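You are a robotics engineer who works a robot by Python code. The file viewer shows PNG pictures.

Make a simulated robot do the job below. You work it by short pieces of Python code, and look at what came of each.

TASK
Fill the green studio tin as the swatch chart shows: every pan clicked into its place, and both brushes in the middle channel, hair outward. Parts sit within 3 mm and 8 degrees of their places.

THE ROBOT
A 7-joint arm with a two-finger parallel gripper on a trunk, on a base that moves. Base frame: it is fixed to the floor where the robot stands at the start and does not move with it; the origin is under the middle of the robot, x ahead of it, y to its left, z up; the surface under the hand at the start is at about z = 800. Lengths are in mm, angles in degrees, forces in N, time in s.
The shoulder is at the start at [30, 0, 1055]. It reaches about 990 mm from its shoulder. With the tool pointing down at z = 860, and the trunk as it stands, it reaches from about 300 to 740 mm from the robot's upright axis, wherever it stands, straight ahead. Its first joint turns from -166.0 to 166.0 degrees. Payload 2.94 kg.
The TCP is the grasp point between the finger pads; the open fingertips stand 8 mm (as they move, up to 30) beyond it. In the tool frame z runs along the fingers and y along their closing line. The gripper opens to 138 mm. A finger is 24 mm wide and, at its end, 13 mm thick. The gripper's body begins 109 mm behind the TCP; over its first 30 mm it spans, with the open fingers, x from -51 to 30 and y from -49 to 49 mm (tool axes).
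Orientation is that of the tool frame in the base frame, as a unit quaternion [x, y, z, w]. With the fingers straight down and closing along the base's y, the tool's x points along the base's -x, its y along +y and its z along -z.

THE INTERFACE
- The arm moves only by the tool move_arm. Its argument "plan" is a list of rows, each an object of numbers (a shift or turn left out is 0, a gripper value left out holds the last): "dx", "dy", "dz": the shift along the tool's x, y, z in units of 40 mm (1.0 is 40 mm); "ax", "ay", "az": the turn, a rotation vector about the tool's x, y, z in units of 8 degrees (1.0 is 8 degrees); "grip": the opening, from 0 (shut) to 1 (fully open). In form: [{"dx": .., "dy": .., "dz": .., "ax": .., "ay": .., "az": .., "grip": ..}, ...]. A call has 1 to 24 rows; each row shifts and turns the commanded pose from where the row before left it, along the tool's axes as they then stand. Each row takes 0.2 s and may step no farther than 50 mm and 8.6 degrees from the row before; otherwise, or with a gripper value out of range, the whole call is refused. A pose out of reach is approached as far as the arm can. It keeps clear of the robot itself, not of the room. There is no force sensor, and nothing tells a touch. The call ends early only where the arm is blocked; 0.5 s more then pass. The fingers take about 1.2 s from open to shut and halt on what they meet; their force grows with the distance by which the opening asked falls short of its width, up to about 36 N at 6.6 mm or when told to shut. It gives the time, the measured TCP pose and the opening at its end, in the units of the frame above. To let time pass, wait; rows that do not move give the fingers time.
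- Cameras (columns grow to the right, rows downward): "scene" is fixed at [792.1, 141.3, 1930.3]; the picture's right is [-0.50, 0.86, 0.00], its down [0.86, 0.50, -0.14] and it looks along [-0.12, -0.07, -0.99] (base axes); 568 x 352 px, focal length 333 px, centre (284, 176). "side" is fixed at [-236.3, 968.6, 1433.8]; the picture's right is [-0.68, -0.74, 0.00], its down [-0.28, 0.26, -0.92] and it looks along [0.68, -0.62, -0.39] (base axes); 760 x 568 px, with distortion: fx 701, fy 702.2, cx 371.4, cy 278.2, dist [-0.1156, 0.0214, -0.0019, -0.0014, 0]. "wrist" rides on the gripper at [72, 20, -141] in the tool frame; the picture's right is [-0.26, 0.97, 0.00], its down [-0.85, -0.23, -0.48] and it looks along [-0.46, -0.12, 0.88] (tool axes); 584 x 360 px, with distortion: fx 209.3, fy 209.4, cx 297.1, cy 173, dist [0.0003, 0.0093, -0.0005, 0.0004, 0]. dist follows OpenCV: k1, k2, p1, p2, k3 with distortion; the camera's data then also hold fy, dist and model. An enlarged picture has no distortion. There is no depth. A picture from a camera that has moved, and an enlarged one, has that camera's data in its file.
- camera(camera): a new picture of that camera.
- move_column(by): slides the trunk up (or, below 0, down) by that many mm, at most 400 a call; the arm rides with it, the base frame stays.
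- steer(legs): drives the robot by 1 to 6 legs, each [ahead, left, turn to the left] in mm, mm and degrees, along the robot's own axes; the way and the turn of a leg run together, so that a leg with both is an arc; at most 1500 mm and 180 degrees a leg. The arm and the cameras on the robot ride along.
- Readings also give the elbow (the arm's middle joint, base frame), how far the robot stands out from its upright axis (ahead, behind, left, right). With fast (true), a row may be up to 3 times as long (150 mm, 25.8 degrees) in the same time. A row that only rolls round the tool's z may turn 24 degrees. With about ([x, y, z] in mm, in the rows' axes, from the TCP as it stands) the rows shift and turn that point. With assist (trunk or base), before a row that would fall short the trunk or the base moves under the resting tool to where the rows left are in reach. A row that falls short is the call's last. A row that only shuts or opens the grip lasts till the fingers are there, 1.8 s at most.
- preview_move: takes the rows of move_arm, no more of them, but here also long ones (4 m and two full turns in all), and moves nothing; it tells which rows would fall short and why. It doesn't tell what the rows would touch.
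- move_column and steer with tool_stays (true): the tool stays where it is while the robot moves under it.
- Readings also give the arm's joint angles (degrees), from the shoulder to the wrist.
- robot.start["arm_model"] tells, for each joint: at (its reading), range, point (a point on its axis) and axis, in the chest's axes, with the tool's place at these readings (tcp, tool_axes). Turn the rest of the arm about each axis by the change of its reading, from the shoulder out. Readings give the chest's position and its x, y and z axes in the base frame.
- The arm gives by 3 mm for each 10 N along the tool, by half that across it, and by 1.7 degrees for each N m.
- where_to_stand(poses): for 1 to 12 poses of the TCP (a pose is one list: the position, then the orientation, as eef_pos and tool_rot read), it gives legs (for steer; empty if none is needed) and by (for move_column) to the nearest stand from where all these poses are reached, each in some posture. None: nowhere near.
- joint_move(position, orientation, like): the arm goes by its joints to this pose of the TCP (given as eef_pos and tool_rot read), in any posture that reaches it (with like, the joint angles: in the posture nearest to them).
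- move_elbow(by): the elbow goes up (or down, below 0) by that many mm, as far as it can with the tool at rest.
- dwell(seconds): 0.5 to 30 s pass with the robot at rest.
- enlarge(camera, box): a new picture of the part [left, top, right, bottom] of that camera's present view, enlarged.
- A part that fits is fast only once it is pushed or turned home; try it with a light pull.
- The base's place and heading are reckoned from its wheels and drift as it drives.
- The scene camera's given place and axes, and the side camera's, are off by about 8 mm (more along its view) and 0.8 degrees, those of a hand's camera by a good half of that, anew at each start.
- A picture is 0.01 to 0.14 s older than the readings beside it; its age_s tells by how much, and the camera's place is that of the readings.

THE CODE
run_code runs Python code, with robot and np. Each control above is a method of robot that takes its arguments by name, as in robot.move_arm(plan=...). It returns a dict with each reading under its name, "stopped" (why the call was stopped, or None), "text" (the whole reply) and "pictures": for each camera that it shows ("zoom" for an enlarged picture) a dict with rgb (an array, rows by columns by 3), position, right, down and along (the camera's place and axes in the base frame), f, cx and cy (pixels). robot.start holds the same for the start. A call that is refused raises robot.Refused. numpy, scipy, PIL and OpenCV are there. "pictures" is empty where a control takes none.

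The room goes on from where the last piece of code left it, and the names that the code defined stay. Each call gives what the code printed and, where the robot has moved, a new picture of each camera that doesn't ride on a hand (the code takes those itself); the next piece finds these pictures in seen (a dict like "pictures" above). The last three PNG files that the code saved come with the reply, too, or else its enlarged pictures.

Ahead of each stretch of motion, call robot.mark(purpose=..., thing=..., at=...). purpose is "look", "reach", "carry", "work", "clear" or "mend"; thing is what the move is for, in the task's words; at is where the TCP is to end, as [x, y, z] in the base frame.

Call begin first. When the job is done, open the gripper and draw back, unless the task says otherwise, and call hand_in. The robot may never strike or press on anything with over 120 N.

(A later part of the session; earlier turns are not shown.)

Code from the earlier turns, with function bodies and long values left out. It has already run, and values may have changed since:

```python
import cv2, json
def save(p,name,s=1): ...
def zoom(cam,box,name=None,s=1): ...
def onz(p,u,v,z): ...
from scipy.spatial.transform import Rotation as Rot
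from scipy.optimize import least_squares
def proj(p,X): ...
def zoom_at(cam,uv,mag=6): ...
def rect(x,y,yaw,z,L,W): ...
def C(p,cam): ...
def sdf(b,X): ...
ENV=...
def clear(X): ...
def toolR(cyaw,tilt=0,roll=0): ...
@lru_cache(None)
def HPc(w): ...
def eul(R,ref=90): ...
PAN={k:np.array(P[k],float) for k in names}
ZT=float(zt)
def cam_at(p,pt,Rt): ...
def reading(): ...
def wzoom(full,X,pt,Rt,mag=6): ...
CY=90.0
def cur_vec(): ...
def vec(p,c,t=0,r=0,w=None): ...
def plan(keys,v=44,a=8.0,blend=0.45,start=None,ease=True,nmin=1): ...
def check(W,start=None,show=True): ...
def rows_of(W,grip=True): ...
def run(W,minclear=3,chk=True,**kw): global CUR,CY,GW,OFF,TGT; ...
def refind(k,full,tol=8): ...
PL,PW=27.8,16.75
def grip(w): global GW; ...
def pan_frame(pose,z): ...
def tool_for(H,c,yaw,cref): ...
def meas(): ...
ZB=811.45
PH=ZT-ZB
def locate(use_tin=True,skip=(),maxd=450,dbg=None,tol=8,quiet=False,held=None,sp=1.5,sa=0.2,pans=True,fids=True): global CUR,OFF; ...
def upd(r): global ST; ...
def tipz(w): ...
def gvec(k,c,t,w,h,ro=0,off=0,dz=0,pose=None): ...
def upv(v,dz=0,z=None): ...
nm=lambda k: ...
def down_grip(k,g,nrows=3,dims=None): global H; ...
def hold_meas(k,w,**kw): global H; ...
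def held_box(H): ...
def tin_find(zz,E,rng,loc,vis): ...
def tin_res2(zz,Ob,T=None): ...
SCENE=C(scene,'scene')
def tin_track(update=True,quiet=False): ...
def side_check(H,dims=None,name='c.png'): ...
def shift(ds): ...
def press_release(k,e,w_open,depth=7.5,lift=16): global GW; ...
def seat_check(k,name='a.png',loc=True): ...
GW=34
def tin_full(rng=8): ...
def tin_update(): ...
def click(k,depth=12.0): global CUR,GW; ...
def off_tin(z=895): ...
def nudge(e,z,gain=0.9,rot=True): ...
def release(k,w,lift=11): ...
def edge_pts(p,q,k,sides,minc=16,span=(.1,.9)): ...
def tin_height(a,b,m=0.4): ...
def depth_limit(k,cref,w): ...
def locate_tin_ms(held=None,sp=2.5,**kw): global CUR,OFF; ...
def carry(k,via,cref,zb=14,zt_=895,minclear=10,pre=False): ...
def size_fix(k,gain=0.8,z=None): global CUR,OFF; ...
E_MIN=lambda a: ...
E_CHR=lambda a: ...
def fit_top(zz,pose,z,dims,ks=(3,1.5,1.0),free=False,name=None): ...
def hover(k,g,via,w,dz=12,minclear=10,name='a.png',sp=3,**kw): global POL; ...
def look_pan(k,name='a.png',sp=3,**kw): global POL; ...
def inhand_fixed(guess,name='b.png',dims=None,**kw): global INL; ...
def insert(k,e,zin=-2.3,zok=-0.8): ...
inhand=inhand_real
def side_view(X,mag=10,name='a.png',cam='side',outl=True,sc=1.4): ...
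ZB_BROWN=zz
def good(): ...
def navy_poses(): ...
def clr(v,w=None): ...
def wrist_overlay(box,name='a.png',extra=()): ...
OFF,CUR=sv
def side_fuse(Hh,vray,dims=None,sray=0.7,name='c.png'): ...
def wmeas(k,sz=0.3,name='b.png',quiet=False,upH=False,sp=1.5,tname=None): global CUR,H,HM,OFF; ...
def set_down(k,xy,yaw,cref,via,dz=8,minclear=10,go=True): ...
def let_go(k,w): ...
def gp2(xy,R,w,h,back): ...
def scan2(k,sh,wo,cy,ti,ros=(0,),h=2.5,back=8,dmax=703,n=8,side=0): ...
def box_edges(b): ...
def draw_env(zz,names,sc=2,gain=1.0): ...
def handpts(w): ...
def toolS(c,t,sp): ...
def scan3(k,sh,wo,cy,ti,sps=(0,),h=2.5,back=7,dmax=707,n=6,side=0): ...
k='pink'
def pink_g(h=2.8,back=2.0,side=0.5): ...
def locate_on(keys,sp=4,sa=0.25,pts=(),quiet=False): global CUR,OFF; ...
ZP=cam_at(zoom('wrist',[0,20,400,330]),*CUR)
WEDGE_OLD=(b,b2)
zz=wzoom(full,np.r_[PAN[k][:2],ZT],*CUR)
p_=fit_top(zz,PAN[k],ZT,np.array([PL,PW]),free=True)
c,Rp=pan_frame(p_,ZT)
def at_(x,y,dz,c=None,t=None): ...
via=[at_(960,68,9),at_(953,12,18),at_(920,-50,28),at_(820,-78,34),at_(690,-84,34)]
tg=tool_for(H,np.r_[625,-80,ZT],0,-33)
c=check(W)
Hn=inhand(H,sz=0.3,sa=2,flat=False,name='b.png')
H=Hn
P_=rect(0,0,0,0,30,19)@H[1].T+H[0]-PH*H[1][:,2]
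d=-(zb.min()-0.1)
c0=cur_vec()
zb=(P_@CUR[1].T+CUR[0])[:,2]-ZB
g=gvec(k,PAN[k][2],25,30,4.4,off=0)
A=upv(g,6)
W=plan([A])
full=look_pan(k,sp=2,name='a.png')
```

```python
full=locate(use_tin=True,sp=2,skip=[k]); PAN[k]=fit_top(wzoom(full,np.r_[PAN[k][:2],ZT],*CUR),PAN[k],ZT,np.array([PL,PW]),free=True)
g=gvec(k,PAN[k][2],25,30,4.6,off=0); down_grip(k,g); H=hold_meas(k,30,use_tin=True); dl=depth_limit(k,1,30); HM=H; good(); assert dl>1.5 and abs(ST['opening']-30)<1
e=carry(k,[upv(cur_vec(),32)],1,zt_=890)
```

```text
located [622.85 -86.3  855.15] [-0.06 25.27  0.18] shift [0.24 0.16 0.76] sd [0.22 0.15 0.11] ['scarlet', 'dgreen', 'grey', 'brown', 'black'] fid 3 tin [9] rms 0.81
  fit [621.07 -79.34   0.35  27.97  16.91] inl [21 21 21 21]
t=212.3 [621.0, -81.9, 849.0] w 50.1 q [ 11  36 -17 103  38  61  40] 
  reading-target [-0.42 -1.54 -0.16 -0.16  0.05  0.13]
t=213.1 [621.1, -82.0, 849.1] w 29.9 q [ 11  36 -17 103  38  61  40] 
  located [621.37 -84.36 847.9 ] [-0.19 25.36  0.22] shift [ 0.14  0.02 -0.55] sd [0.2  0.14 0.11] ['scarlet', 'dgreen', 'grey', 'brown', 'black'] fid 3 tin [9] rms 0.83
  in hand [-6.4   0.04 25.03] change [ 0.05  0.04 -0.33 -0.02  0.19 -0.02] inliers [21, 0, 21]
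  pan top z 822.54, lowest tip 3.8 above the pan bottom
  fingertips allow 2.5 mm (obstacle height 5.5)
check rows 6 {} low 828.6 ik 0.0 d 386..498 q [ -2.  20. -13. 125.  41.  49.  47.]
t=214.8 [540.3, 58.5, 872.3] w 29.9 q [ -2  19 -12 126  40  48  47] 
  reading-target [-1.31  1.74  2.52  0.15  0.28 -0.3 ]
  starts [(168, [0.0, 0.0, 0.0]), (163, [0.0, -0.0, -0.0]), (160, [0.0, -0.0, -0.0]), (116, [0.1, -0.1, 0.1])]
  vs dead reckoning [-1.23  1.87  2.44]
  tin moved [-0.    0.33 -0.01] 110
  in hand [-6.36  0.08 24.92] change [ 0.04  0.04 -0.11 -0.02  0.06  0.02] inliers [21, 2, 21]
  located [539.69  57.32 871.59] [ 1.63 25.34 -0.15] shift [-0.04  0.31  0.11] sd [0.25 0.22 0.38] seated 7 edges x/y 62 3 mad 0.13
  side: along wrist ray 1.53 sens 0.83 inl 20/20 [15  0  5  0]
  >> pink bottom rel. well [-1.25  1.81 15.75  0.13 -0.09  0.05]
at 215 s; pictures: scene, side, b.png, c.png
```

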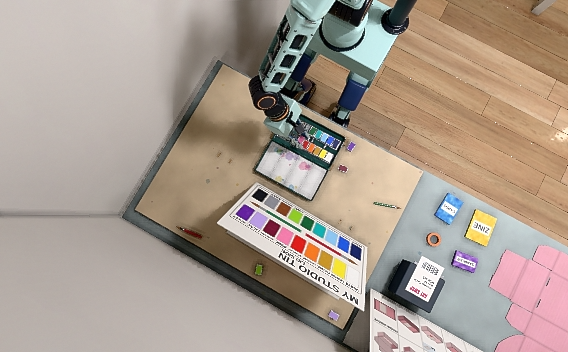

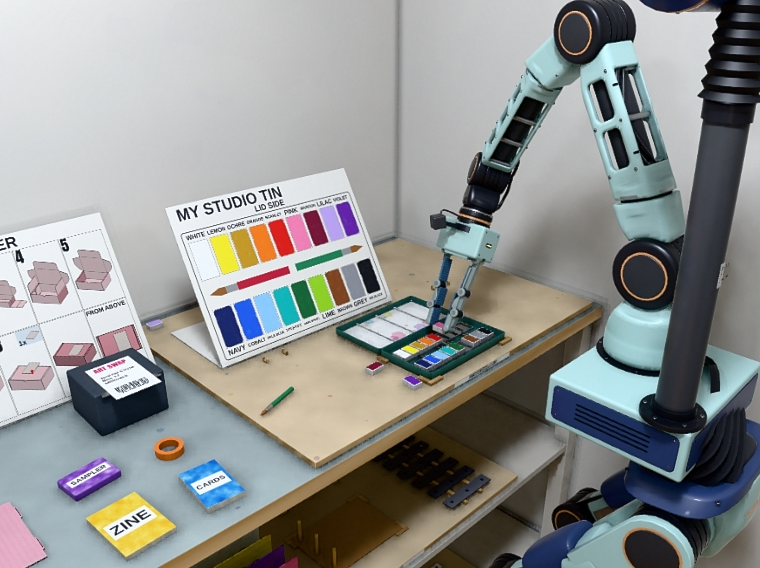

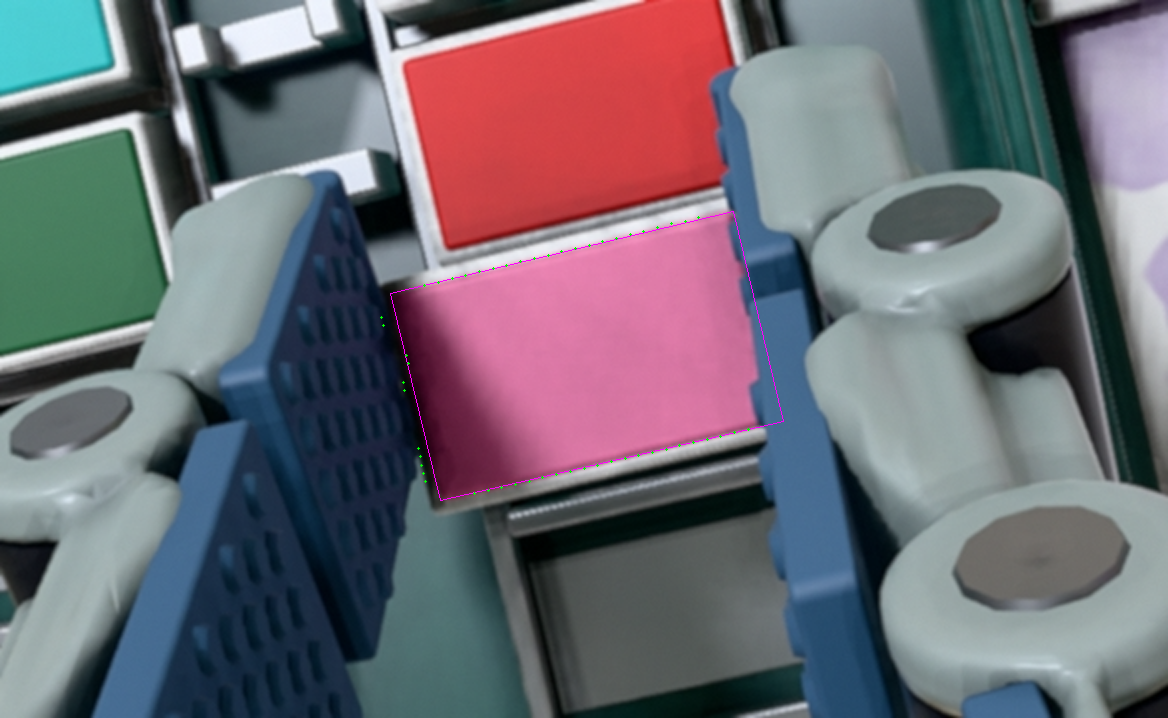

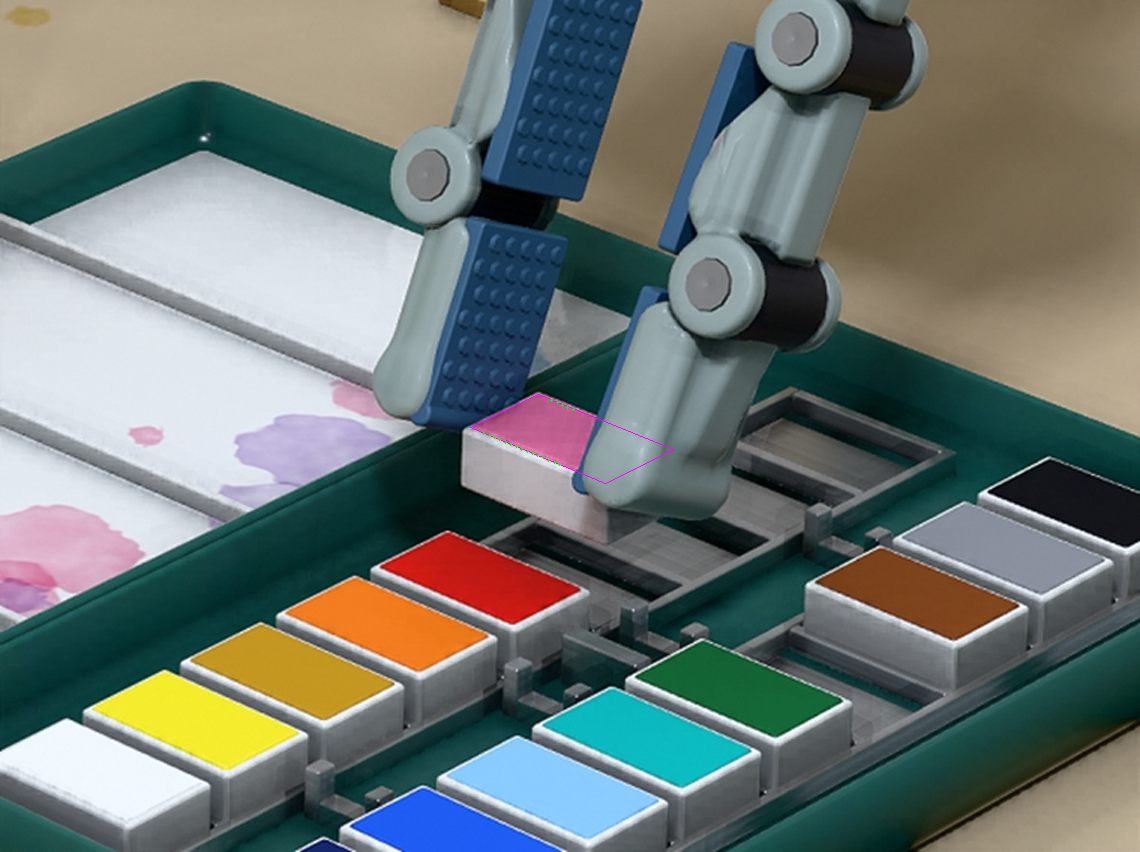

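```python
e=insert(k,e,zin=-2.1); print(e)
if e[2]<-0.8 and np.abs(e[:2]).max()<0.75:
    release(k,35,lift=11); click(k)
```

```text
t=215.9 [541.5, 56.4, 855.4] w 29.9 q [ -3  22 -14 126  43  47  44] 
  reading-target [ 0.65 -0.62 -2.36  0.1  -0.06 -0.05]
  in hand [-6.29  0.04 24.78] change [ 0.07 -0.04 -0.14 -0.01  0.03  0.02] inliers [21, 0, 21]
  side: along wrist ray 2.27 sens 0.82 inl 15/15 [15  0  0  0]
  >> pink bottom rel. well [ 0.1  -0.52 -0.15  0.13 -0.84 -0.03]
t=216.6 [540.5, 56.0, 854.5] w 29.9 q [ -3  22 -14 127  43  47  44] 
  reading-target [-0.16  0.62  1.56 -0.07 -0.08  0.02]
  in hand [-6.3   0.05 24.79] change [ 0.07 -0.03 -0.13 -0.02  0.03  0.01] inliers [21, 1, 21]
  >> pink bottom rel. well [ 0.2  -0.22  0.01  0.02 -0.84 -0.21]
t=217.2 [540.4, 56.1, 854.2] w 29.9 q [ -3  22 -14 127  43  47  44] 
  in hand [-6.3   0.06 24.8 ] change [ 0.06 -0.02 -0.12 -0.01  0.03  0.01] inliers [21, 1, 21]
  side: along wrist ray 2.11 sens 0.82 inl 17/17 [15  0  2  0]
  >> pink bottom rel. well [ 0.02 -0.31 -1.48  0.01 -0.87 -0.17]
[ 0.02 -0.31 -1.48  0.01 -0.87 -0.17]
t=217.8 [541.5, 56.5, 853.9] w 35.0 q [ -3  22 -14 127  43  47  44] 
t=218.7 [539.0, 57.9, 864.2] w 35.0 q [ -4  20 -14 126  42  48  45] 
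  tin moved [-0.68 -0.03 -0.31] 111
  located [540.    55.34 864.37] [ 1.85 25.62 -1.09] shift [ 0.78  0.07 -1.27] sd [0.19 0.22 0.35] seated 7 edges x/y 70 10 mad 0.11
  SEAT pink [('wrist', array([ 0.4 , -0.68,  0.41])), ('side', array([-0.29,  0.32,  0.61])), ('scene', array([ 0.41, -0.31,  0.54]))]
t=220.4 [538.3, 59.4, 857.1] w 0.2 q [ -3  22 -14 127  44  47  44] 
  pressed; reading above contact by 0.5
at 220 s; pictures: scene, side, b.png, c.png, a.png
```

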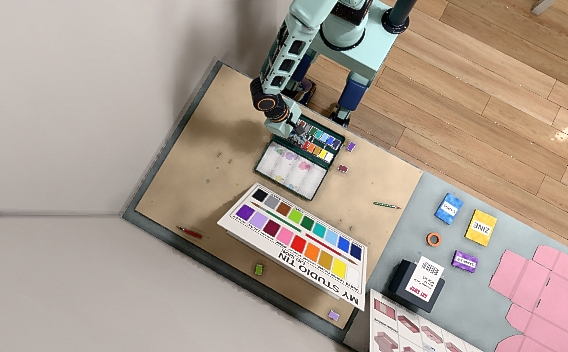

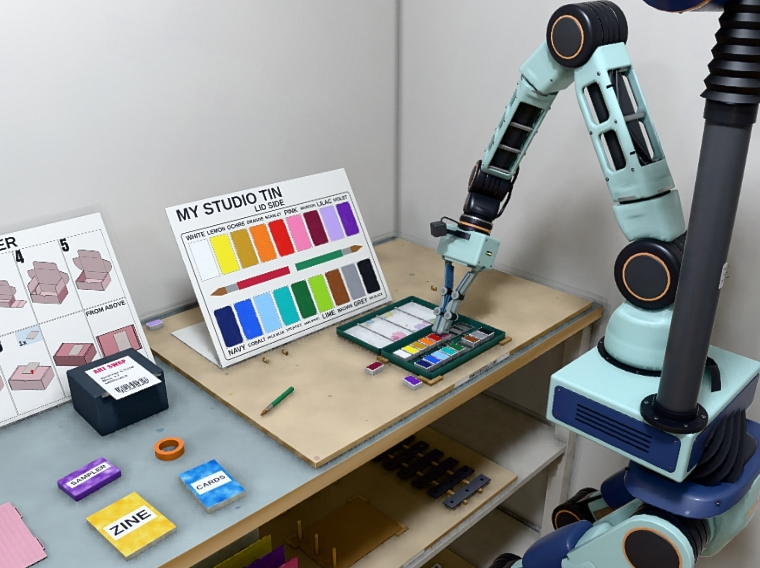

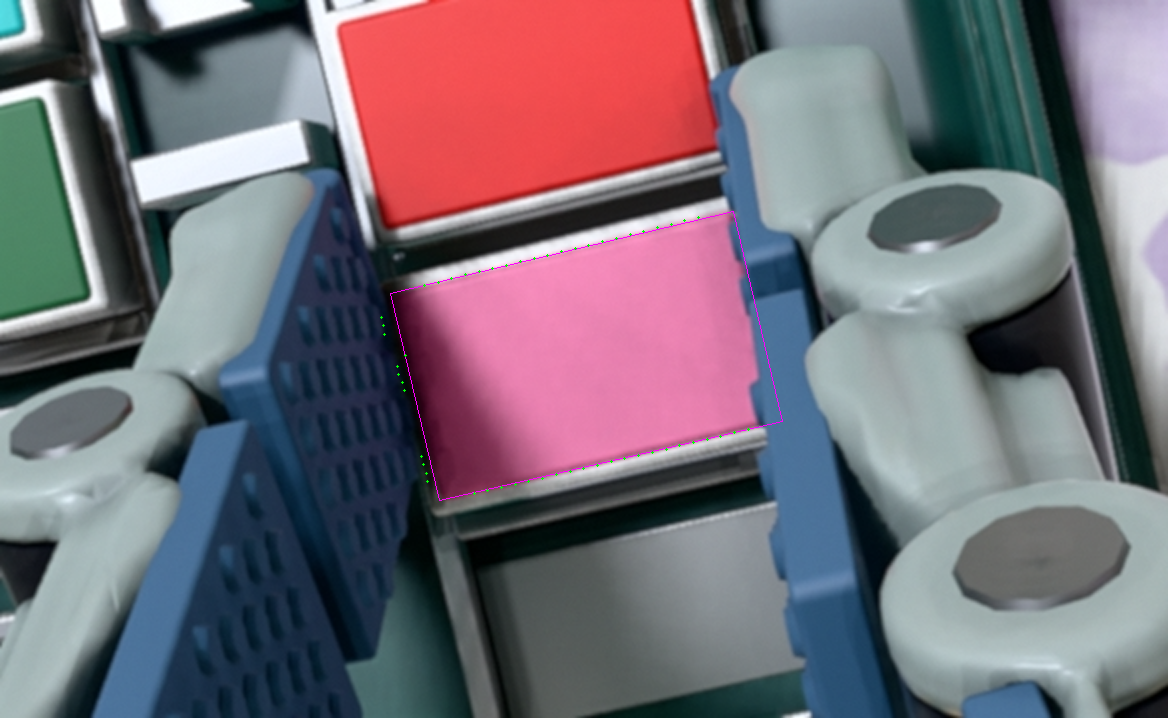

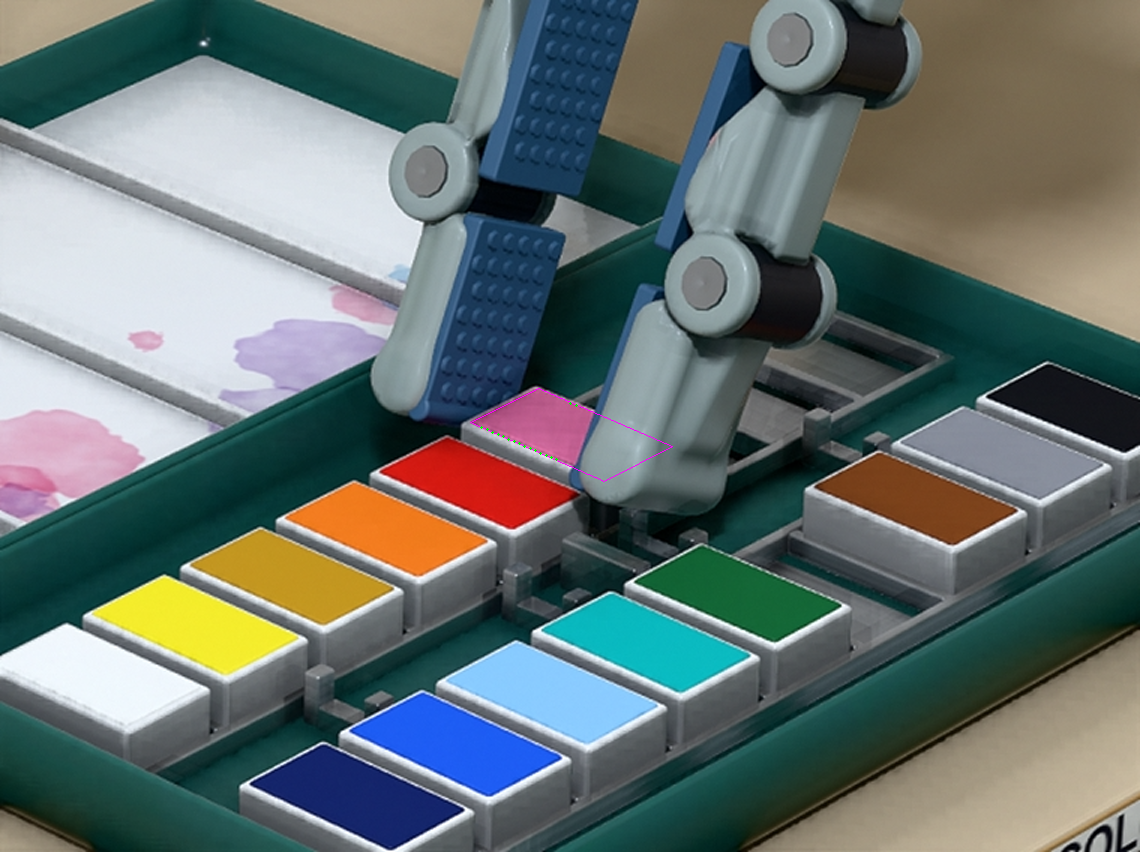

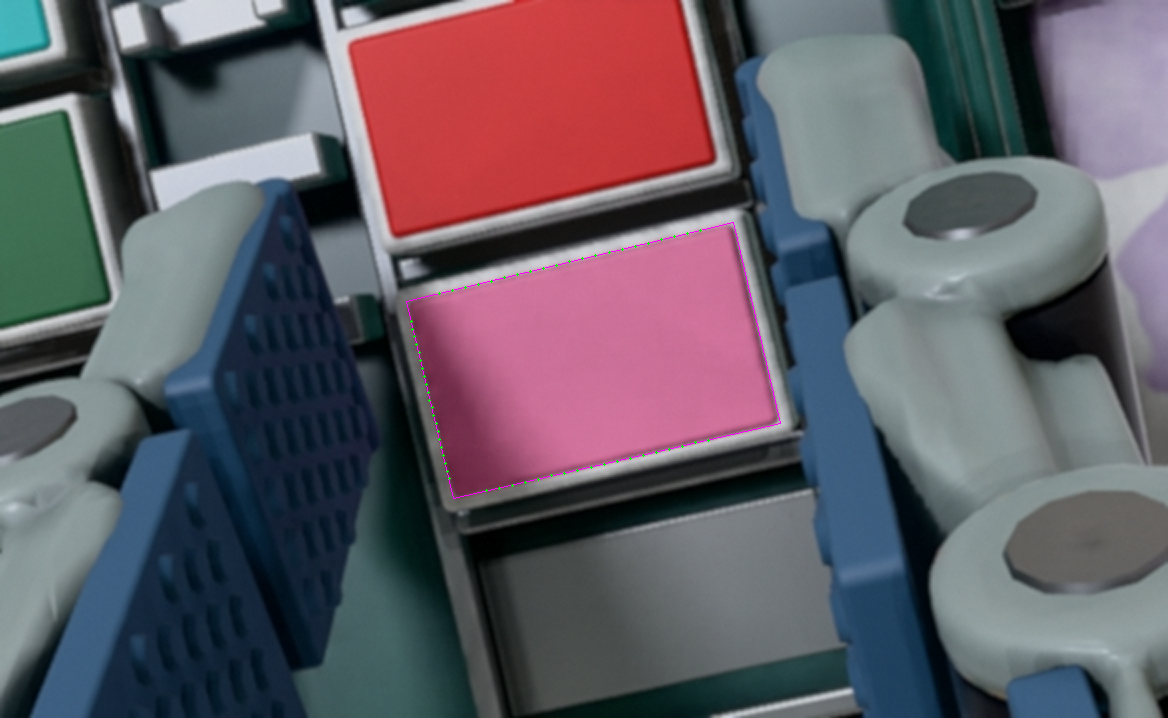

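```python
def hook_pose(xy,c,t,spin=90,h=2.5,lat=3,extra=2.5,far=17.4,w=0):
    R=toolS(c,t,spin); f=np.array([np.cos(np.radians(c+90)),np.sin(np.radians(c+90)),0]); l=np.array([f[1],-f[0],0])
    e=tipz(w); C_=np.array([[sx*12,sy*(w/2+13),e] for sx in (1,-1) for sy in (1,-1)])@R.T; o=np.argsort(C_[:,2]); edge=C_[o[:2]].mean(0)
    back=far+(11.1-h)*np.tan(np.radians(t))+extra
    p=np.r_[xy,0]+back*f+lat*l-edge; p[2]=ZB+h-C_[o[0],2]; return p,R
SH=np.array([167,2,1055.]); out=[]
for c in range(-44,-18,1):
    for t in range(36,70,3):
        for spin in (0,90):
            p,R=hook_pose(PAN['lime'][:2],c,t,spin); d=np.linalg.norm(p-272*R[:,2]-SH)
            if d>707: continue
            P=HPc(0); X=P@R.T+p; cl=clear(X); cb=cl.pop('cbase'); body=X[P[:,2]<-60][:,2].min()-ZB; wk=min(cl,key=cl.get)
            out.append((min(cl[wk],body+4),c,t,spin,d,cb,body,wk,p,P[np.argmin(sdf(ENV[wk],X))]))
out.sort(key=lambda a:-a[0])
for sp_ in (0,90):
    for o in [o for o in out if o[3]==sp_][:6]: print('clear %.1f cyaw %d tilt %d spin %d d %.0f cbase %.1f body %.1f %s'%o[:8],o[8],o[9])
scan3('lime',SH,40,range(-40,-12,1),range(44,74,4),sps=(-8,0,8),n=4,side=1,back=3);
```

```text
clear -1.5 cyaw -37 tilt 45 spin 0 d 703 cbase 39.7 body 65.1 ribR [985.51 168.92 841.75] [ -20.  -49. -175.]
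clear -1.7 cyaw -36 tilt 48 spin 0 d 700 cbase 38.6 body 61.8 ribR [985.01 168.75 841.14] [   0.   -44.1 -175. ]
clear -1.8 cyaw -44 tilt 39 spin 0 d 703 cbase 43.2 body 71.2 ribR [987.84 168.2  842.73] [ -15.96  -34.49 -209.  ]
clear -1.8 cyaw -38 tilt 48 spin 0 d 695 cbase 39.0 body 61.8 chart [985.43 168.31 841.14] [   8.17  -37.11 -245.  ]
clear -1.8 cyaw -35 tilt 48 spin 0 d 703 cbase 38.4 body 61.8 ribR [984.8  168.97 841.14] [ -30.    -34.3  -137.29]
clear -1.9 cyaw -41 tilt 57 spin 0 d 673 cbase 36.8 body 50.4 ribR [985.75 167.3  838.89] [  25.   -34.3 -175. ]
clear -1.3 cyaw -37 tilt 45 spin 90 d 704 cbase 39.9 body 57.2 ribR [985.94 169.49 842.46] [ -37.25   18.   -162.6 ]
clear -1.7 cyaw -29 tilt 66 spin 90 d 707 cbase 21.5 body 25.1 ribR [984.59 172.26 836.94] [ -51.75    4.4  -133.  ]
clear -1.9 cyaw -43 tilt 45 spin 90 d 690 cbase 40.1 body 57.2 ribR [987.21 168.01 842.46] [ -25.     49.   -137.29]
clear -1.9 cyaw -41 tilt 48 spin 90 d 688 cbase 39.1 body 53.3 ribR [986.46 168.12 841.89] [ -30.     49.   -132.57]
clear -1.9 cyaw -34 tilt 57 spin 90 d 694 cbase 35.8 body 40.9 ribR [984.65 169.29 839.73] [ -30.     39.2  -113.71]
clear -1.9 cyaw -32 tilt 69 spin 90 d 697 cbase 14.2 body 17.7 ribR [986.4  173.23 835.88] [ -30.     34.3  -113.71]
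lime clear -0.9 cyaw -26 tilt 60 spin 8 d 705 cbase 20.3 body 44.7 ribR [967.36 140.04 842.4 ] [-11.5  -41.18 -84.72]
lime clear -1.5 cyaw -27 tilt 56 spin 8 d 704 cbase 21.3 body 52.6 ribR [967.89 141.74 843.6 ] [   5.  -49. -109.]
lime clear -1.6 cyaw -31 tilt 68 spin -8 d 679 cbase 7.0 body 21.7 ribR [961.42 139.52 839.58] [-11.5  -31.47 -77.09]
lime clear -1.6 cyaw -28 tilt 60 spin 8 d 697 cbase 20.3 body 44.7 ribR [966.78 140.23 842.4 ] [ -7.67 -41.13 -92.3 ]
at 220 s; pictures: none, as the robot has not moved
```

```python
SOLID=dict(ENV); [SOLID.pop(n_) for n_ in ('ribR','ribR2','ribL','ribL2','printer','sign2','wallR')]
b,b2=WEDGE_OLD; SOLID['wedge']=(b[0],b[1],np.array([b[2][0],127.5,b[2][2]])); SOLID['wedge2']=(b2[0],b2[1],np.array([b2[2][0],127.5,b2[2][2]]))
def tip_pose(xy,c,t,spin,h,back,lat,w=0):
    R=toolS(c,t,spin); f=np.array([np.cos(np.radians(c+90)),np.sin(np.radians(c+90)),0]); l=np.array([f[1],-f[0],0])
    e=tipz(w); C_=np.array([[sx*12,sy*(w/2+13),e] for sx in (1,-1) for sy in (1,-1)])@R.T; o=np.argsort(C_[:,2]); edge=C_[o[:2]].mean(0)
    p=np.r_[xy,0]+back*f+lat*l-edge; p[2]=ZB+h-C_[o[0],2]; return p,R
def search(h,backf,lats,spins,SH=SH,dmax=707,n=3):
    out=[]; P=HPc(0)
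    for c in range(-42,-14,1):
        for t in range(40,73,4):
            for spin in spins:
                for lat in lats:
                    p,R=tip_pose(PAN['lime'][:2],c,t,spin,h,backf(t),lat); d=np.linalg.norm(p-272*R[:,2]-SH)
                    if d>dmax or d<dmax-9: continue
                    X=P@R.T+p; cl={n_:sdf(b_,X).min() for n_,b_ in SOLID.items()}; cb=cl.pop('cbase'); body=X[P[:,2]<-60][:,2].min()-ZB; wk=min(cl,key=cl.get)
                    out.append((min(cl[wk],body+4),c,t,spin,lat,d,cb,body,wk,p,P[np.argmin(sdf(SOLID[wk],X))]))
    out.sort(key=lambda a:-a[0])
    for sp_ in spins:
        for o in [o for o in out if o[3]==sp_][:n]: print('  clear %.1f cyaw %d tilt %d spin %d lat %d d %.0f cbase %.1f body %.1f %s'%o[:9],o[9],o[10])
print('shallow hook'); search(7.5,lambda t:17.4+3.6*np.tan(np.radians(t))+1.5,(3,8),(0,90))
print('press centre'); search(11.1,lambda t:0,(0,5),(0,90))
print('press near'); search(11.1,lambda t:-6,(0,),(0,90))
```

```text
shallow hook
  clear -5.6 cyaw -29 tilt 68 spin 0 lat 8 d 706 cbase 20.4 body 24.0 wedge [982.86 158.84 840.31] [  -5.  -49. -109.]
  clear -6.1 cyaw -29 tilt 64 spin 0 lat 8 d 706 cbase 32.0 body 35.5 wedge [982.87 158.85 841.71] [ -10.  -49. -109.]
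  clear -6.2 cyaw -30 tilt 60 spin 0 lat 8 d 704 cbase 36.7 body 47.0 wedge [983.15 159.09 843.  ] [ -20.  -49. -109.]
  clear 5.0 cyaw -29 tilt 72 spin 90 lat 8 d 707 cbase 11.8 body 15.4 wedge [983.37 159.75 839.75] [ -59.  -16. -133.]
  clear 4.3 cyaw -28 tilt 72 spin 90 lat 3 d 706 cbase 11.8 body 15.4 wedge [978.9  162.29 839.75] [ -59.  -16. -133.]
  clear 3.2 cyaw -30 tilt 72 spin 90 lat 8 d 703 cbase 11.8 body 15.4 wedge [983.42 159.56 839.75] [ -59.  -16. -133.]
press centre
  clear 9.2 cyaw -26 tilt 68 spin 0 lat 5 d 705 cbase 24.0 body 27.6 wedge [967.85 135.7  843.91] [-11.5  -29.86 -76.99]
  clear 8.6 cyaw -26 tilt 72 spin 0 lat 5 d 706 cbase 12.4 body 15.9 wedge [967.22 134.41 842.4 ] [-11.5  -28.77 -73.36]
  clear 7.5 cyaw -27 tilt 68 spin 0 lat 5 d 701 cbase 24.0 body 27.6 wedge [967.48 135.78 843.91] [-11.5  -29.86 -76.99]
  clear 22.0 cyaw -26 tilt 68 spin 90 lat 5 d 705 cbase 25.2 body 28.8 wedge [968.01 136.04 844.84] [ -30.   -39.2 -109. ]
  clear 22.0 cyaw -26 tilt 72 spin 90 lat 5 d 706 cbase 15.4 body 19.0 wedge [967.35 134.69 843.35] [-11.5   25.5  -62.48]
  clear 20.8 cyaw -26 tilt 64 spin 90 lat 5 d 705 cbase 27.0 body 38.5 wedge [968.71 137.48 846.21] [ -30.   -24.5 -109. ]
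press near
  clear 8.0 cyaw -25 tilt 64 spin 0 lat 0 d 703 cbase 23.7 body 39.1 wedge [961.8  133.69 845.31] [-11.5  -28.77 -73.36]
  clear 7.6 cyaw -25 tilt 68 spin 0 lat 0 d 703 cbase 21.4 body 27.6 wedge [961.14 132.3  843.91] [-11.5  -27.68 -69.73]
  clear 7.0 cyaw -25 tilt 72 spin 0 lat 0 d 704 cbase 12.4 body 15.9 wedge [960.54 130.99 842.4 ] [-11.5  -26.59 -66.1 ]
  clear 20.1 cyaw -25 tilt 64 spin 90 lat 0 d 703 cbase 21.9 body 38.5 wedge [961.98 134.09 846.21] [ -30.   -39.2 -109. ]
  clear 19.0 cyaw -25 tilt 60 spin 90 lat 0 d 704 cbase 23.7 body 45.2 wedge [962.7  135.63 847.47] [ -30.   -24.5 -109. ]
  clear 18.6 cyaw -25 tilt 68 spin 90 lat 0 d 703 cbase 20.0 body 28.8 wedge [961.3  132.64 844.84] [-13.6   22.27 -55.48]
at 220 s; pictures: none, as the robot has not moved
```

```python
k='lime'; LC,LT=-26.5,66
def lime_press(dz=0,lat=4.5,back=0):
    p,R=tip_pose(PAN[k][:2],LC,LT,0,11.1+dz,back,lat); return vec(p,LC,LT,0,0)
g=lime_press(); print(g,clr(g))
pre=g.copy(); pre[:3]+=[-5,-38,16]
via=[off_tin(),vec([690,-45,897],-14,38),vec([840,-55,888],-27,55),vec([932,-8,875],-32,63),vec([955,55,866],-29,66)]
W=np.vstack([upv(cur_vec(),9),upv(cur_vec(),20),plan(via+[pre],start=upv(cur_vec(),20))]); c=check(W)
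W2=np.vstack([W,plan([upv(g,6),g],start=W[-1],v=20)]); check(W2); print(robot.preview_move(plan=rows_of(W2))['text'])
for w_ in W2[6:]: print(np.round(w_),clr(w_), round(np.linalg.norm(w_[:3]-272*toolR(*w_[3:6])[:,2]-SH)))
```

```text
[967.55 136.64 844.62 -26.5   66.     0.     0.  ] {'chart': 40.4, 'cbase': 25.8, 'wallB': 56.3, 'ribR': 6.5, 'ribR2': 8.8}
check rows 16 {'chart': 22.9, 'cbase': 36.3, 'wallR': 44.8, 'ribR': 28.6, 'ribR2': 35.4} low 819.0 ik 0.0 d 383..704 q [ 9. 82. -4. 29. 75. 68. 76.]
check rows 20 {'chart': 22.9, 'cbase': 25.8, 'wallB': 56.3, 'wallR': 44.8, 'ribR': 6.5, 'ribR2': 8.8} low 819.0 ik 0.0 d 383..706 q [ 6. 84. -3. 28. 76. 65. 76.]
every row is in reach
[693. -36. 896. -14.  39.  -0.   0.] {'chart': 51.8, 'cbase': 66.4} 528
[736. -47. 894. -18.  43.  -0.   0.] {'chart': 30.1, 'cbase': 62.9} 560
[779. -51. 892. -22.  48.   0.   0.] {'chart': 22.9, 'cbase': 62.2} 589
[823. -50. 888. -25.  53.   0.   0.] {'chart': 42.6, 'cbase': 58.5} 615
[865. -41. 884. -28.  57.   0.   0.] {'chart': 60.6, 'cbase': 50.0} 639
[904. -22. 879. -30.  61.   0.   0.] {'chart': 69.0, 'cbase': 40.1} 659
[936.   7. 873. -31.  64.   0.   0.] {'chart': 53.4, 'cbase': 36.3, 'ribR': 62.0, 'ribR2': 68.7} 677
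[952.  48. 867. -29.  65.   0.   0.] {'chart': 44.7, 'cbase': 39.0, 'ribR': 43.7, 'ribR2': 49.6} 689
[960.  82. 863. -27.  66.   0.   0.] {'chart': 36.7, 'cbase': 38.5, 'wallB': 65.1, 'ribR': 29.3, 'ribR2': 41.5} 697
[963.  99. 861. -26.  66.   0.   0.] {'chart': 32.5, 'cbase': 37.5, 'wallB': 62.1, 'ribR': 28.6, 'ribR2': 35.4} 701
[964. 106. 859. -26.  66.   0.   0.] {'chart': 31.7, 'cbase': 36.0, 'wallB': 60.9, 'ribR': 23.8, 'ribR2': 30.6} 701
[965. 121. 855. -26.  66.   0.   0.] {'chart': 34.5, 'cbase': 33.4, 'wallB': 58.8, 'ribR': 18.4, 'ribR2': 22.0} 701
[967. 134. 850. -26.  66.   0.   0.] {'chart': 38.7, 'cbase': 29.6, 'wallB': 56.7, 'ribR': 8.8, 'ribR2': 12.8} 702
[968. 137. 845. -26.  66.   0.   0.] {'chart': 40.4, 'cbase': 25.8, 'wallB': 56.3, 'ribR': 6.5, 'ribR2': 8.8} 702
at 220 s; pictures: scene, side
```

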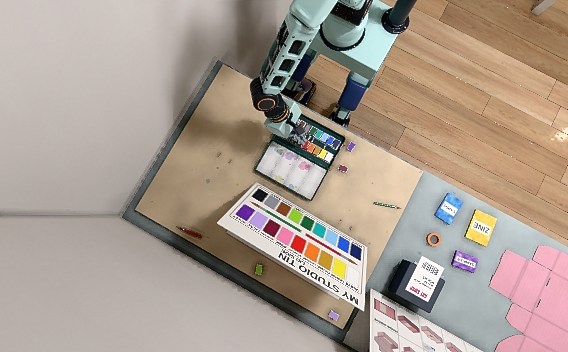

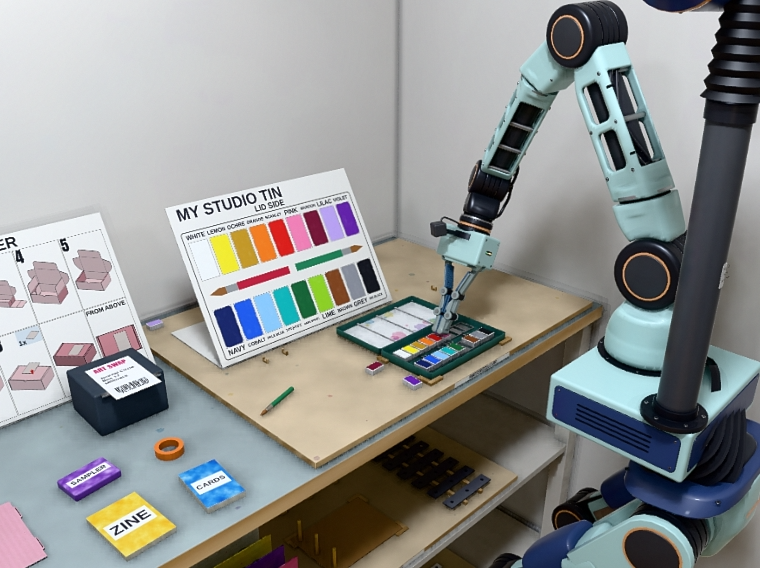

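```python
robot.mark(purpose='reach',thing=nm(k),at=list(g[:3]))
run(W,minclear=15); full=locate_on(['lime','lilac']); refind('lime',full); refind('lilac',full)
V_LIME=full; ZL=cam_at(zoom('wrist',[60,30,460,330]),*CUR); save(draw_env(ZL,['chart','cbase','ribR','ribL'],2,1.4),'a.png')
```

```text
check rows 16 {'chart': 22.9, 'cbase': 36.3, 'wallR': 44.8, 'ribR': 28.6, 'ribR2': 35.4} low 819.0 ik 0.0 d 383..704 q [ 9. 82. -4. 29. 75. 68. 76.]
t=224.1 [963.9, 101.7, 855.5] w 0.2 q [10 82 -1 30 72 67 76] 
  reading-target [ 1.45 -2.35 -2.13 -0.46 -0.31  0.63]
  located [962.55  98.64 860.62] [-26.5  66.   -0. ] shift [0. 0. 0.] sd [4. 4. 4.] []
NOT FOUND lime
NOT FOUND lilac
at 224 s; pictures: scene, side, a.png
```

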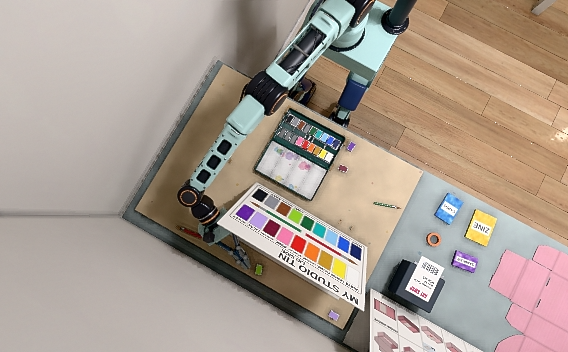

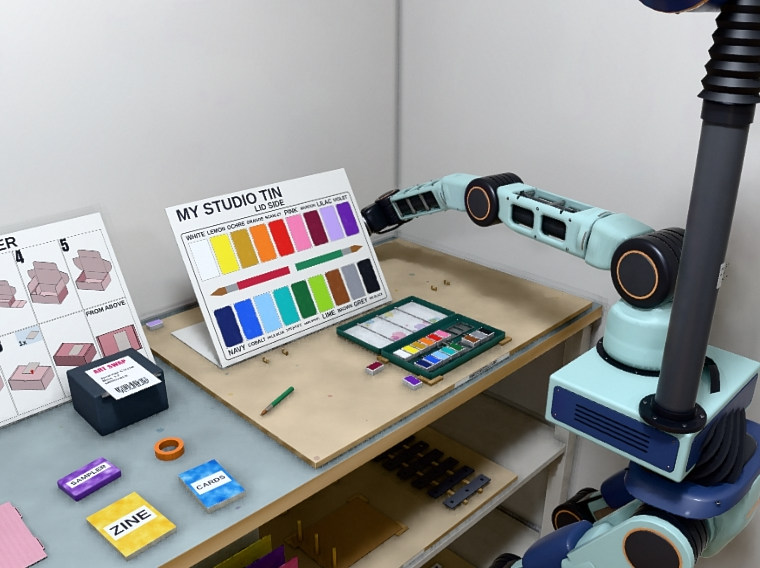

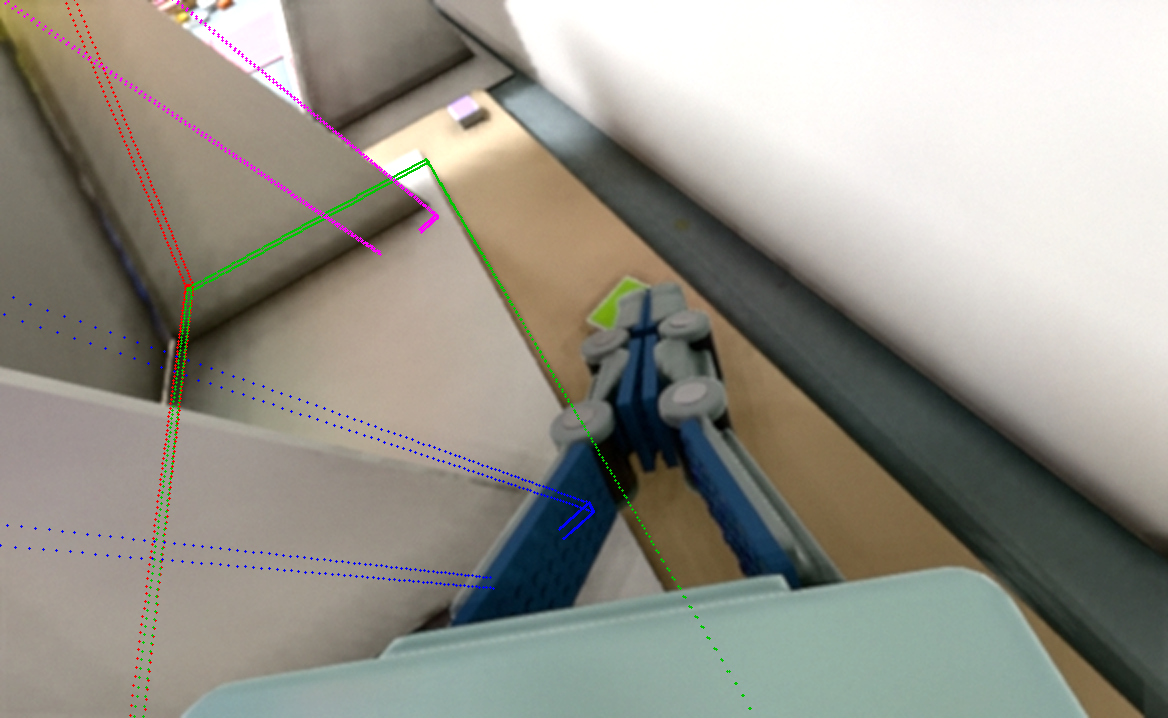

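```python
Z1=cam_at(zoom('wrist',[180,50,277,110]),*CUR); Z2=cam_at(zoom('wrist',[230,110,327,170]),*CUR)
save(Z1,'a.png',2); save(Z2,'b.png',2)
Z3=C(zoom_at('scene',proj(SCENE,np.array([965,130,830.]))[0],6),'scene'); im=cv2.resize(Z3['rgb'],None,fx=2,fy=2,interpolation=cv2.INTER_CUBIC)
e_=tipz(0); T_=np.array([[12,13,e_],[12,-13,e_],[13.6,14.5,e_-37],[13.6,-14.5,e_-37],[13.6,15,e_-77],[13.6,-15,e_-77]])
for q in (proj(Z3,T_@CUR[1].T+CUR[0])+.5)*2-.5: cv2.circle(im,(int(round(q[0])),int(round(q[1]))),3,(255,0,0),-1)
save(im,'c.png')
```

```text
at 224 s; pictures: a.png, b.png, c.png
```

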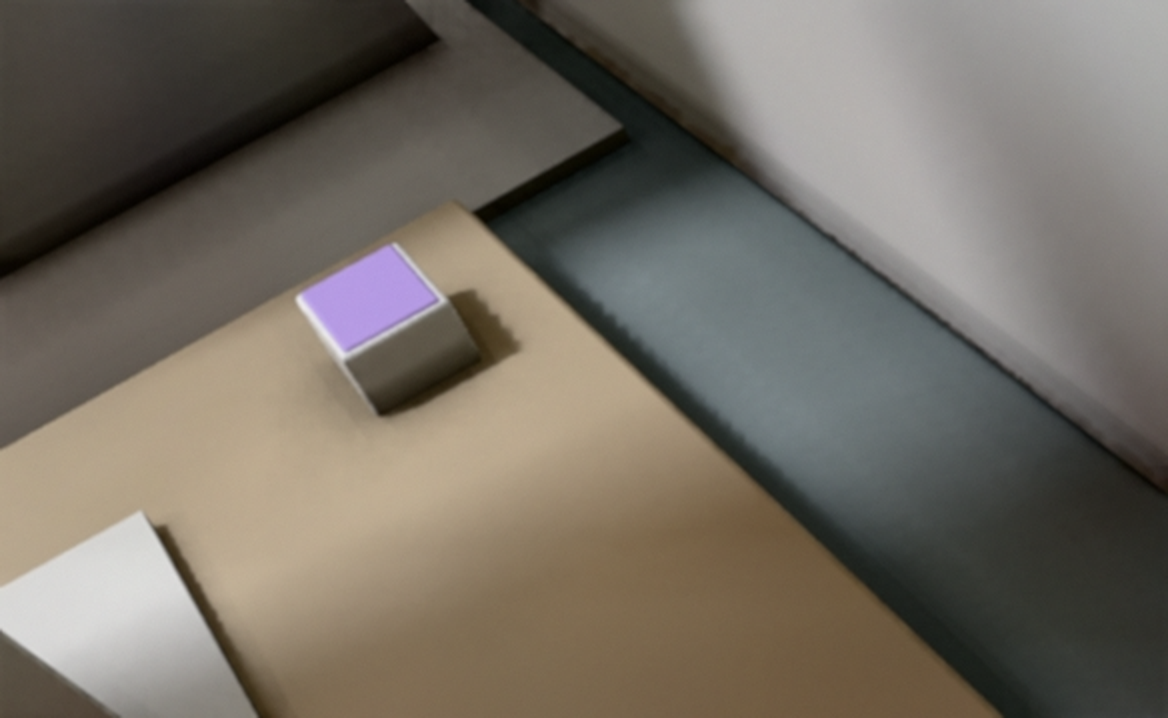

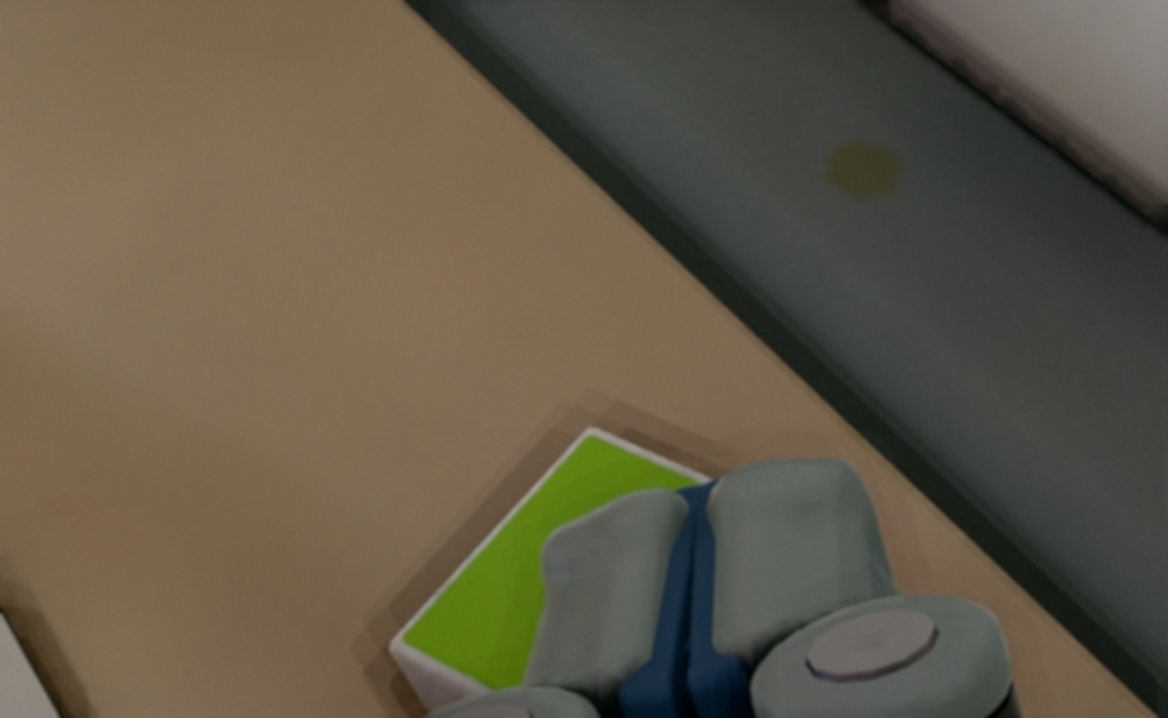

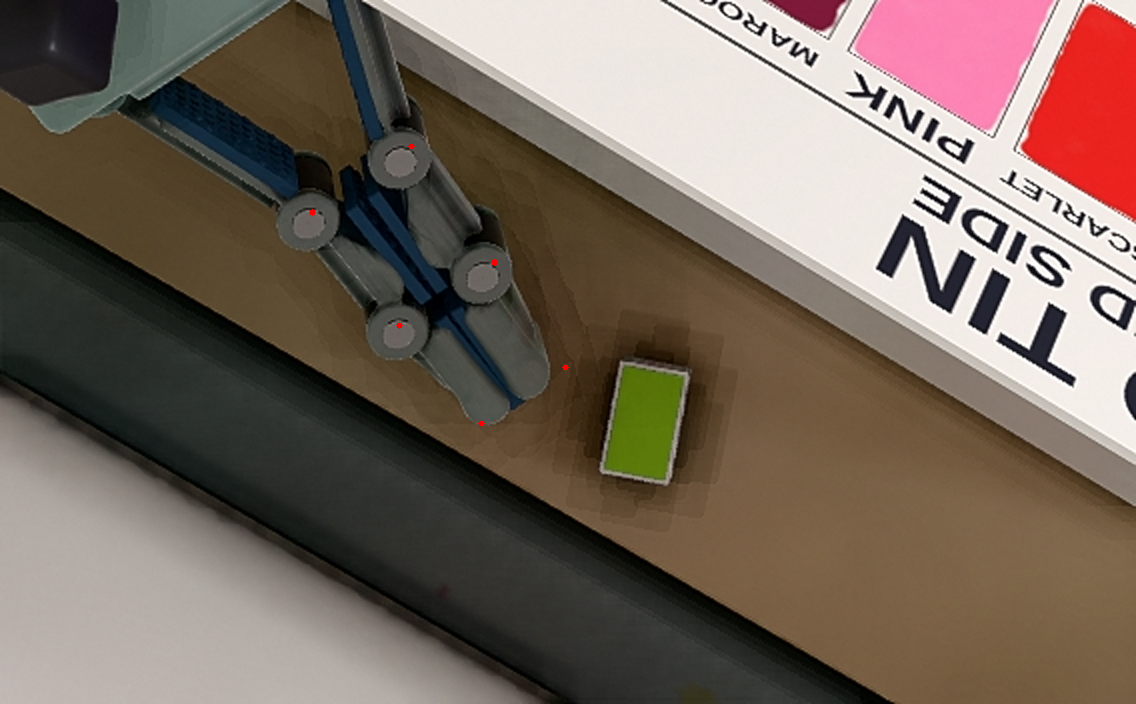

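```python
def u2(p): return (np.array(p,float)+.5)/2-.5
def fit_pose(wpts,spts=(),sp=5,sa=0.4):
    """wpts: (world point, wrist zoom, uv, sd mm); spts: (tool point, fixed picture, uv, sd mm)"""
    global OFF,CUR
    _,pr,Rr=reading(); pt,Rt=CUR
    def pose_of(x): return pt+x[:3],Rot.from_rotvec(np.radians(x[3:])).as_matrix()@Rt
    def f(x):
        a,b=pose_of(x); r=[x[:3]/sp,x[3:]/sa]
        for X,zz,uv,s in wpts: r.append((proj(cam_at(zz,a,b),X)[0]-uv)/(s*zz['f']/np.linalg.norm(X-zz['position'])))
        for T,zz,uv,s in spts: r.append((proj(zz,a+b@T)[0]-uv)/(s*zz['f']/np.linalg.norm(a-zz['position'])))
        return np.concatenate(r)
    sl=least_squares(f,np.zeros(6)); a,b=pose_of(sl.x); Ro=b@Rr.T; OFF=(a-Ro@pr,Ro); CUR=(a,b)
    print('  pose',a,eul(b,CY),'shift',sl.x,'sd',np.sqrt(np.diag(np.linalg.inv(sl.jac.T@sl.jac))),'res',np.round(sl.fun[6:],1))
def nearest(M,zz,uvs):
    q=proj(zz,M); uvs=[u2(u) for u in uvs]; d=np.mean(uvs,0)-q.mean(0) if len(uvs)==4 else 0
    return [(M[np.argmin(np.linalg.norm(q+d-u,axis=1))],zz,u) for u in uvs]
wp=[a+(0.5,) for a in nearest(rect(*PAN['lilac'],ZT,PL,PW),Z1,[(393,245),(438,299),(347,350),(301,298)])]
wp+=[a+(0.25,) for a in nearest(rect(*PAN['lime'],ZT,PL,PW),Z2,[(591,434),(402,641)])]
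wp+=[(np.array([925,426,815.]),Z1,u2((141,512)),1.5)]
print([np.round(w_[0]) for w_ in wp])
fit_pose(wp,[(np.array([13.6,0,e_-37]),Z3,u2((439.5,303.5)),0.8),(np.array([13.6,0,e_-77]),Z3,u2((354,190.5)),0.8)])
ZL=cam_at(ZL,*CUR); save(draw_env(ZL,['chart','cbase','ribR','ribL'],2,1.4),'a.png'); print(clr(cur_vec()))
```

```text
[array([982., 448., 822.]), array([982., 420., 822.]), array([966., 420., 822.]), array([966., 448., 822.]), array([983., 169., 822.]), array([957., 160., 822.]), array([925., 426., 815.])]
  pose [966.5   98.06 854.98] [-26.38  65.28   0.16] shift [ 3.94 -0.59 -5.65 -0.61  0.38  0.27] sd [0.25 0.49 0.67 0.09 0.29 0.05] res [-0.3  0.2  1.1  0.9 -0.3  1.  -0.1 -1.3 -0.   0.6  0.  -1.  -1.  -0.5  0.1  0.2  0.2  0.2]
{'chart': 38.3, 'cbase': 34.2, 'wallB': 58.3, 'ribR': 31.1, 'ribR2': 38.8}
at 224 s; pictures: a.png
```

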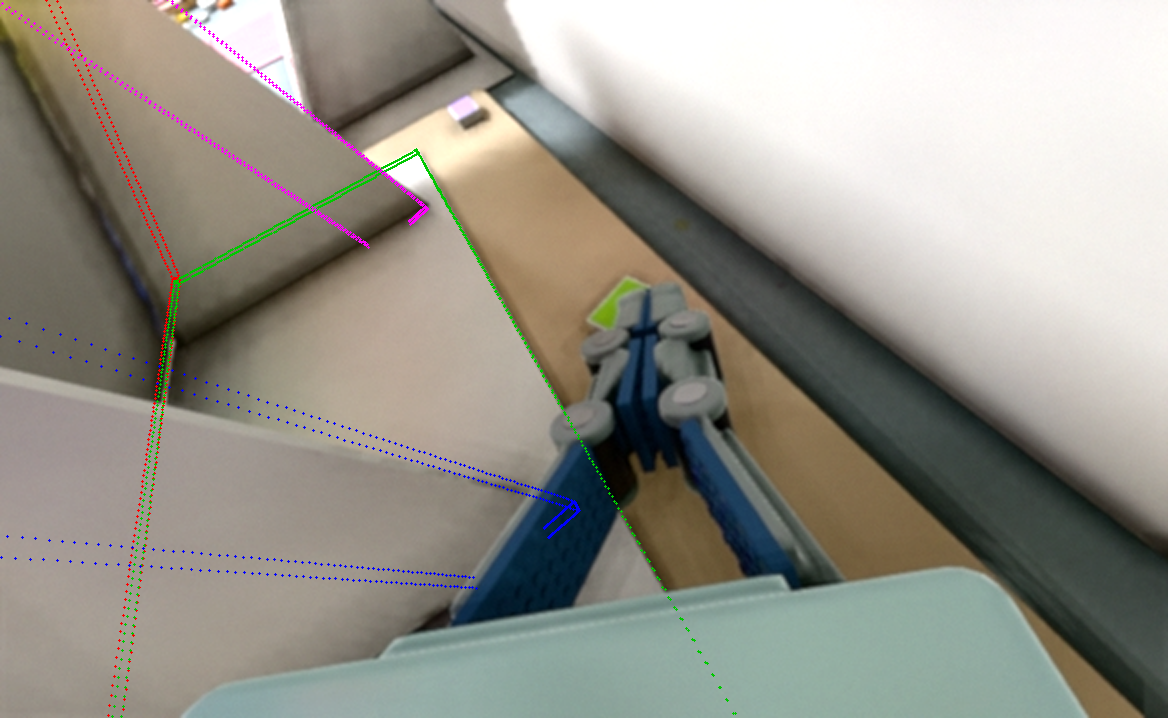

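```python
def ony(zz,uv,y):
    X=onz(zz,*uv,ZB); d=X-zz['position']; return zz['position']+d*(y-zz['position'][1])/d[1]
for y_ in (88,89.5,91):
    A=[ony(ZL,u2(u),y_) for u in [(0,369),(200,415),(400,460)]]; B=[ony(ZP,u2(u),y_) for u in [(0,370),(250,374),(480,380)]]
    print(y_,np.round([a[[0,2]] for a in A],1).tolist(),np.round([a[[0,2]] for a in B],1).tolist(), np.polyfit([a[2]-814.5 for a in A],[a[0] for a in A],1),np.polyfit([a[2]-814.5 for a in B],[a[0] for a in B],1))
print(ony(ZL,u2((380,655)),88), onz(ZP,*u2((400,565)),814.7), onz(ZB_BROWN,*u2((470,200)),814.7))
```

```text
88 [[873.3, 952.3], [880.4, 928.7], [892.7, 888.7]] [[869.7, 971.9], [879.4, 940.4], [897.2, 878.8]] [ -0.31 915.35] [ -0.29 916.16]
89.5 [[872.1, 951.7], [879.3, 927.7], [891.9, 887.1]] [[868.5, 971.1], [878.3, 939.1], [896.3, 876.6]] [ -0.31 914.01] [ -0.29 914.69]
91 [[871.0, 951.1], [878.3, 926.7], [891.0, 885.5]] [[867.3, 970.3], [877.2, 937.9], [895.5, 874.5]] [ -0.31 912.68] [ -0.29 913.23]
[826.68  88.   808.9 ] [793.58  87.24 814.7 ] [819.95  87.7  814.7 ]
at 224 s; pictures: none, as the robot has not moved
```

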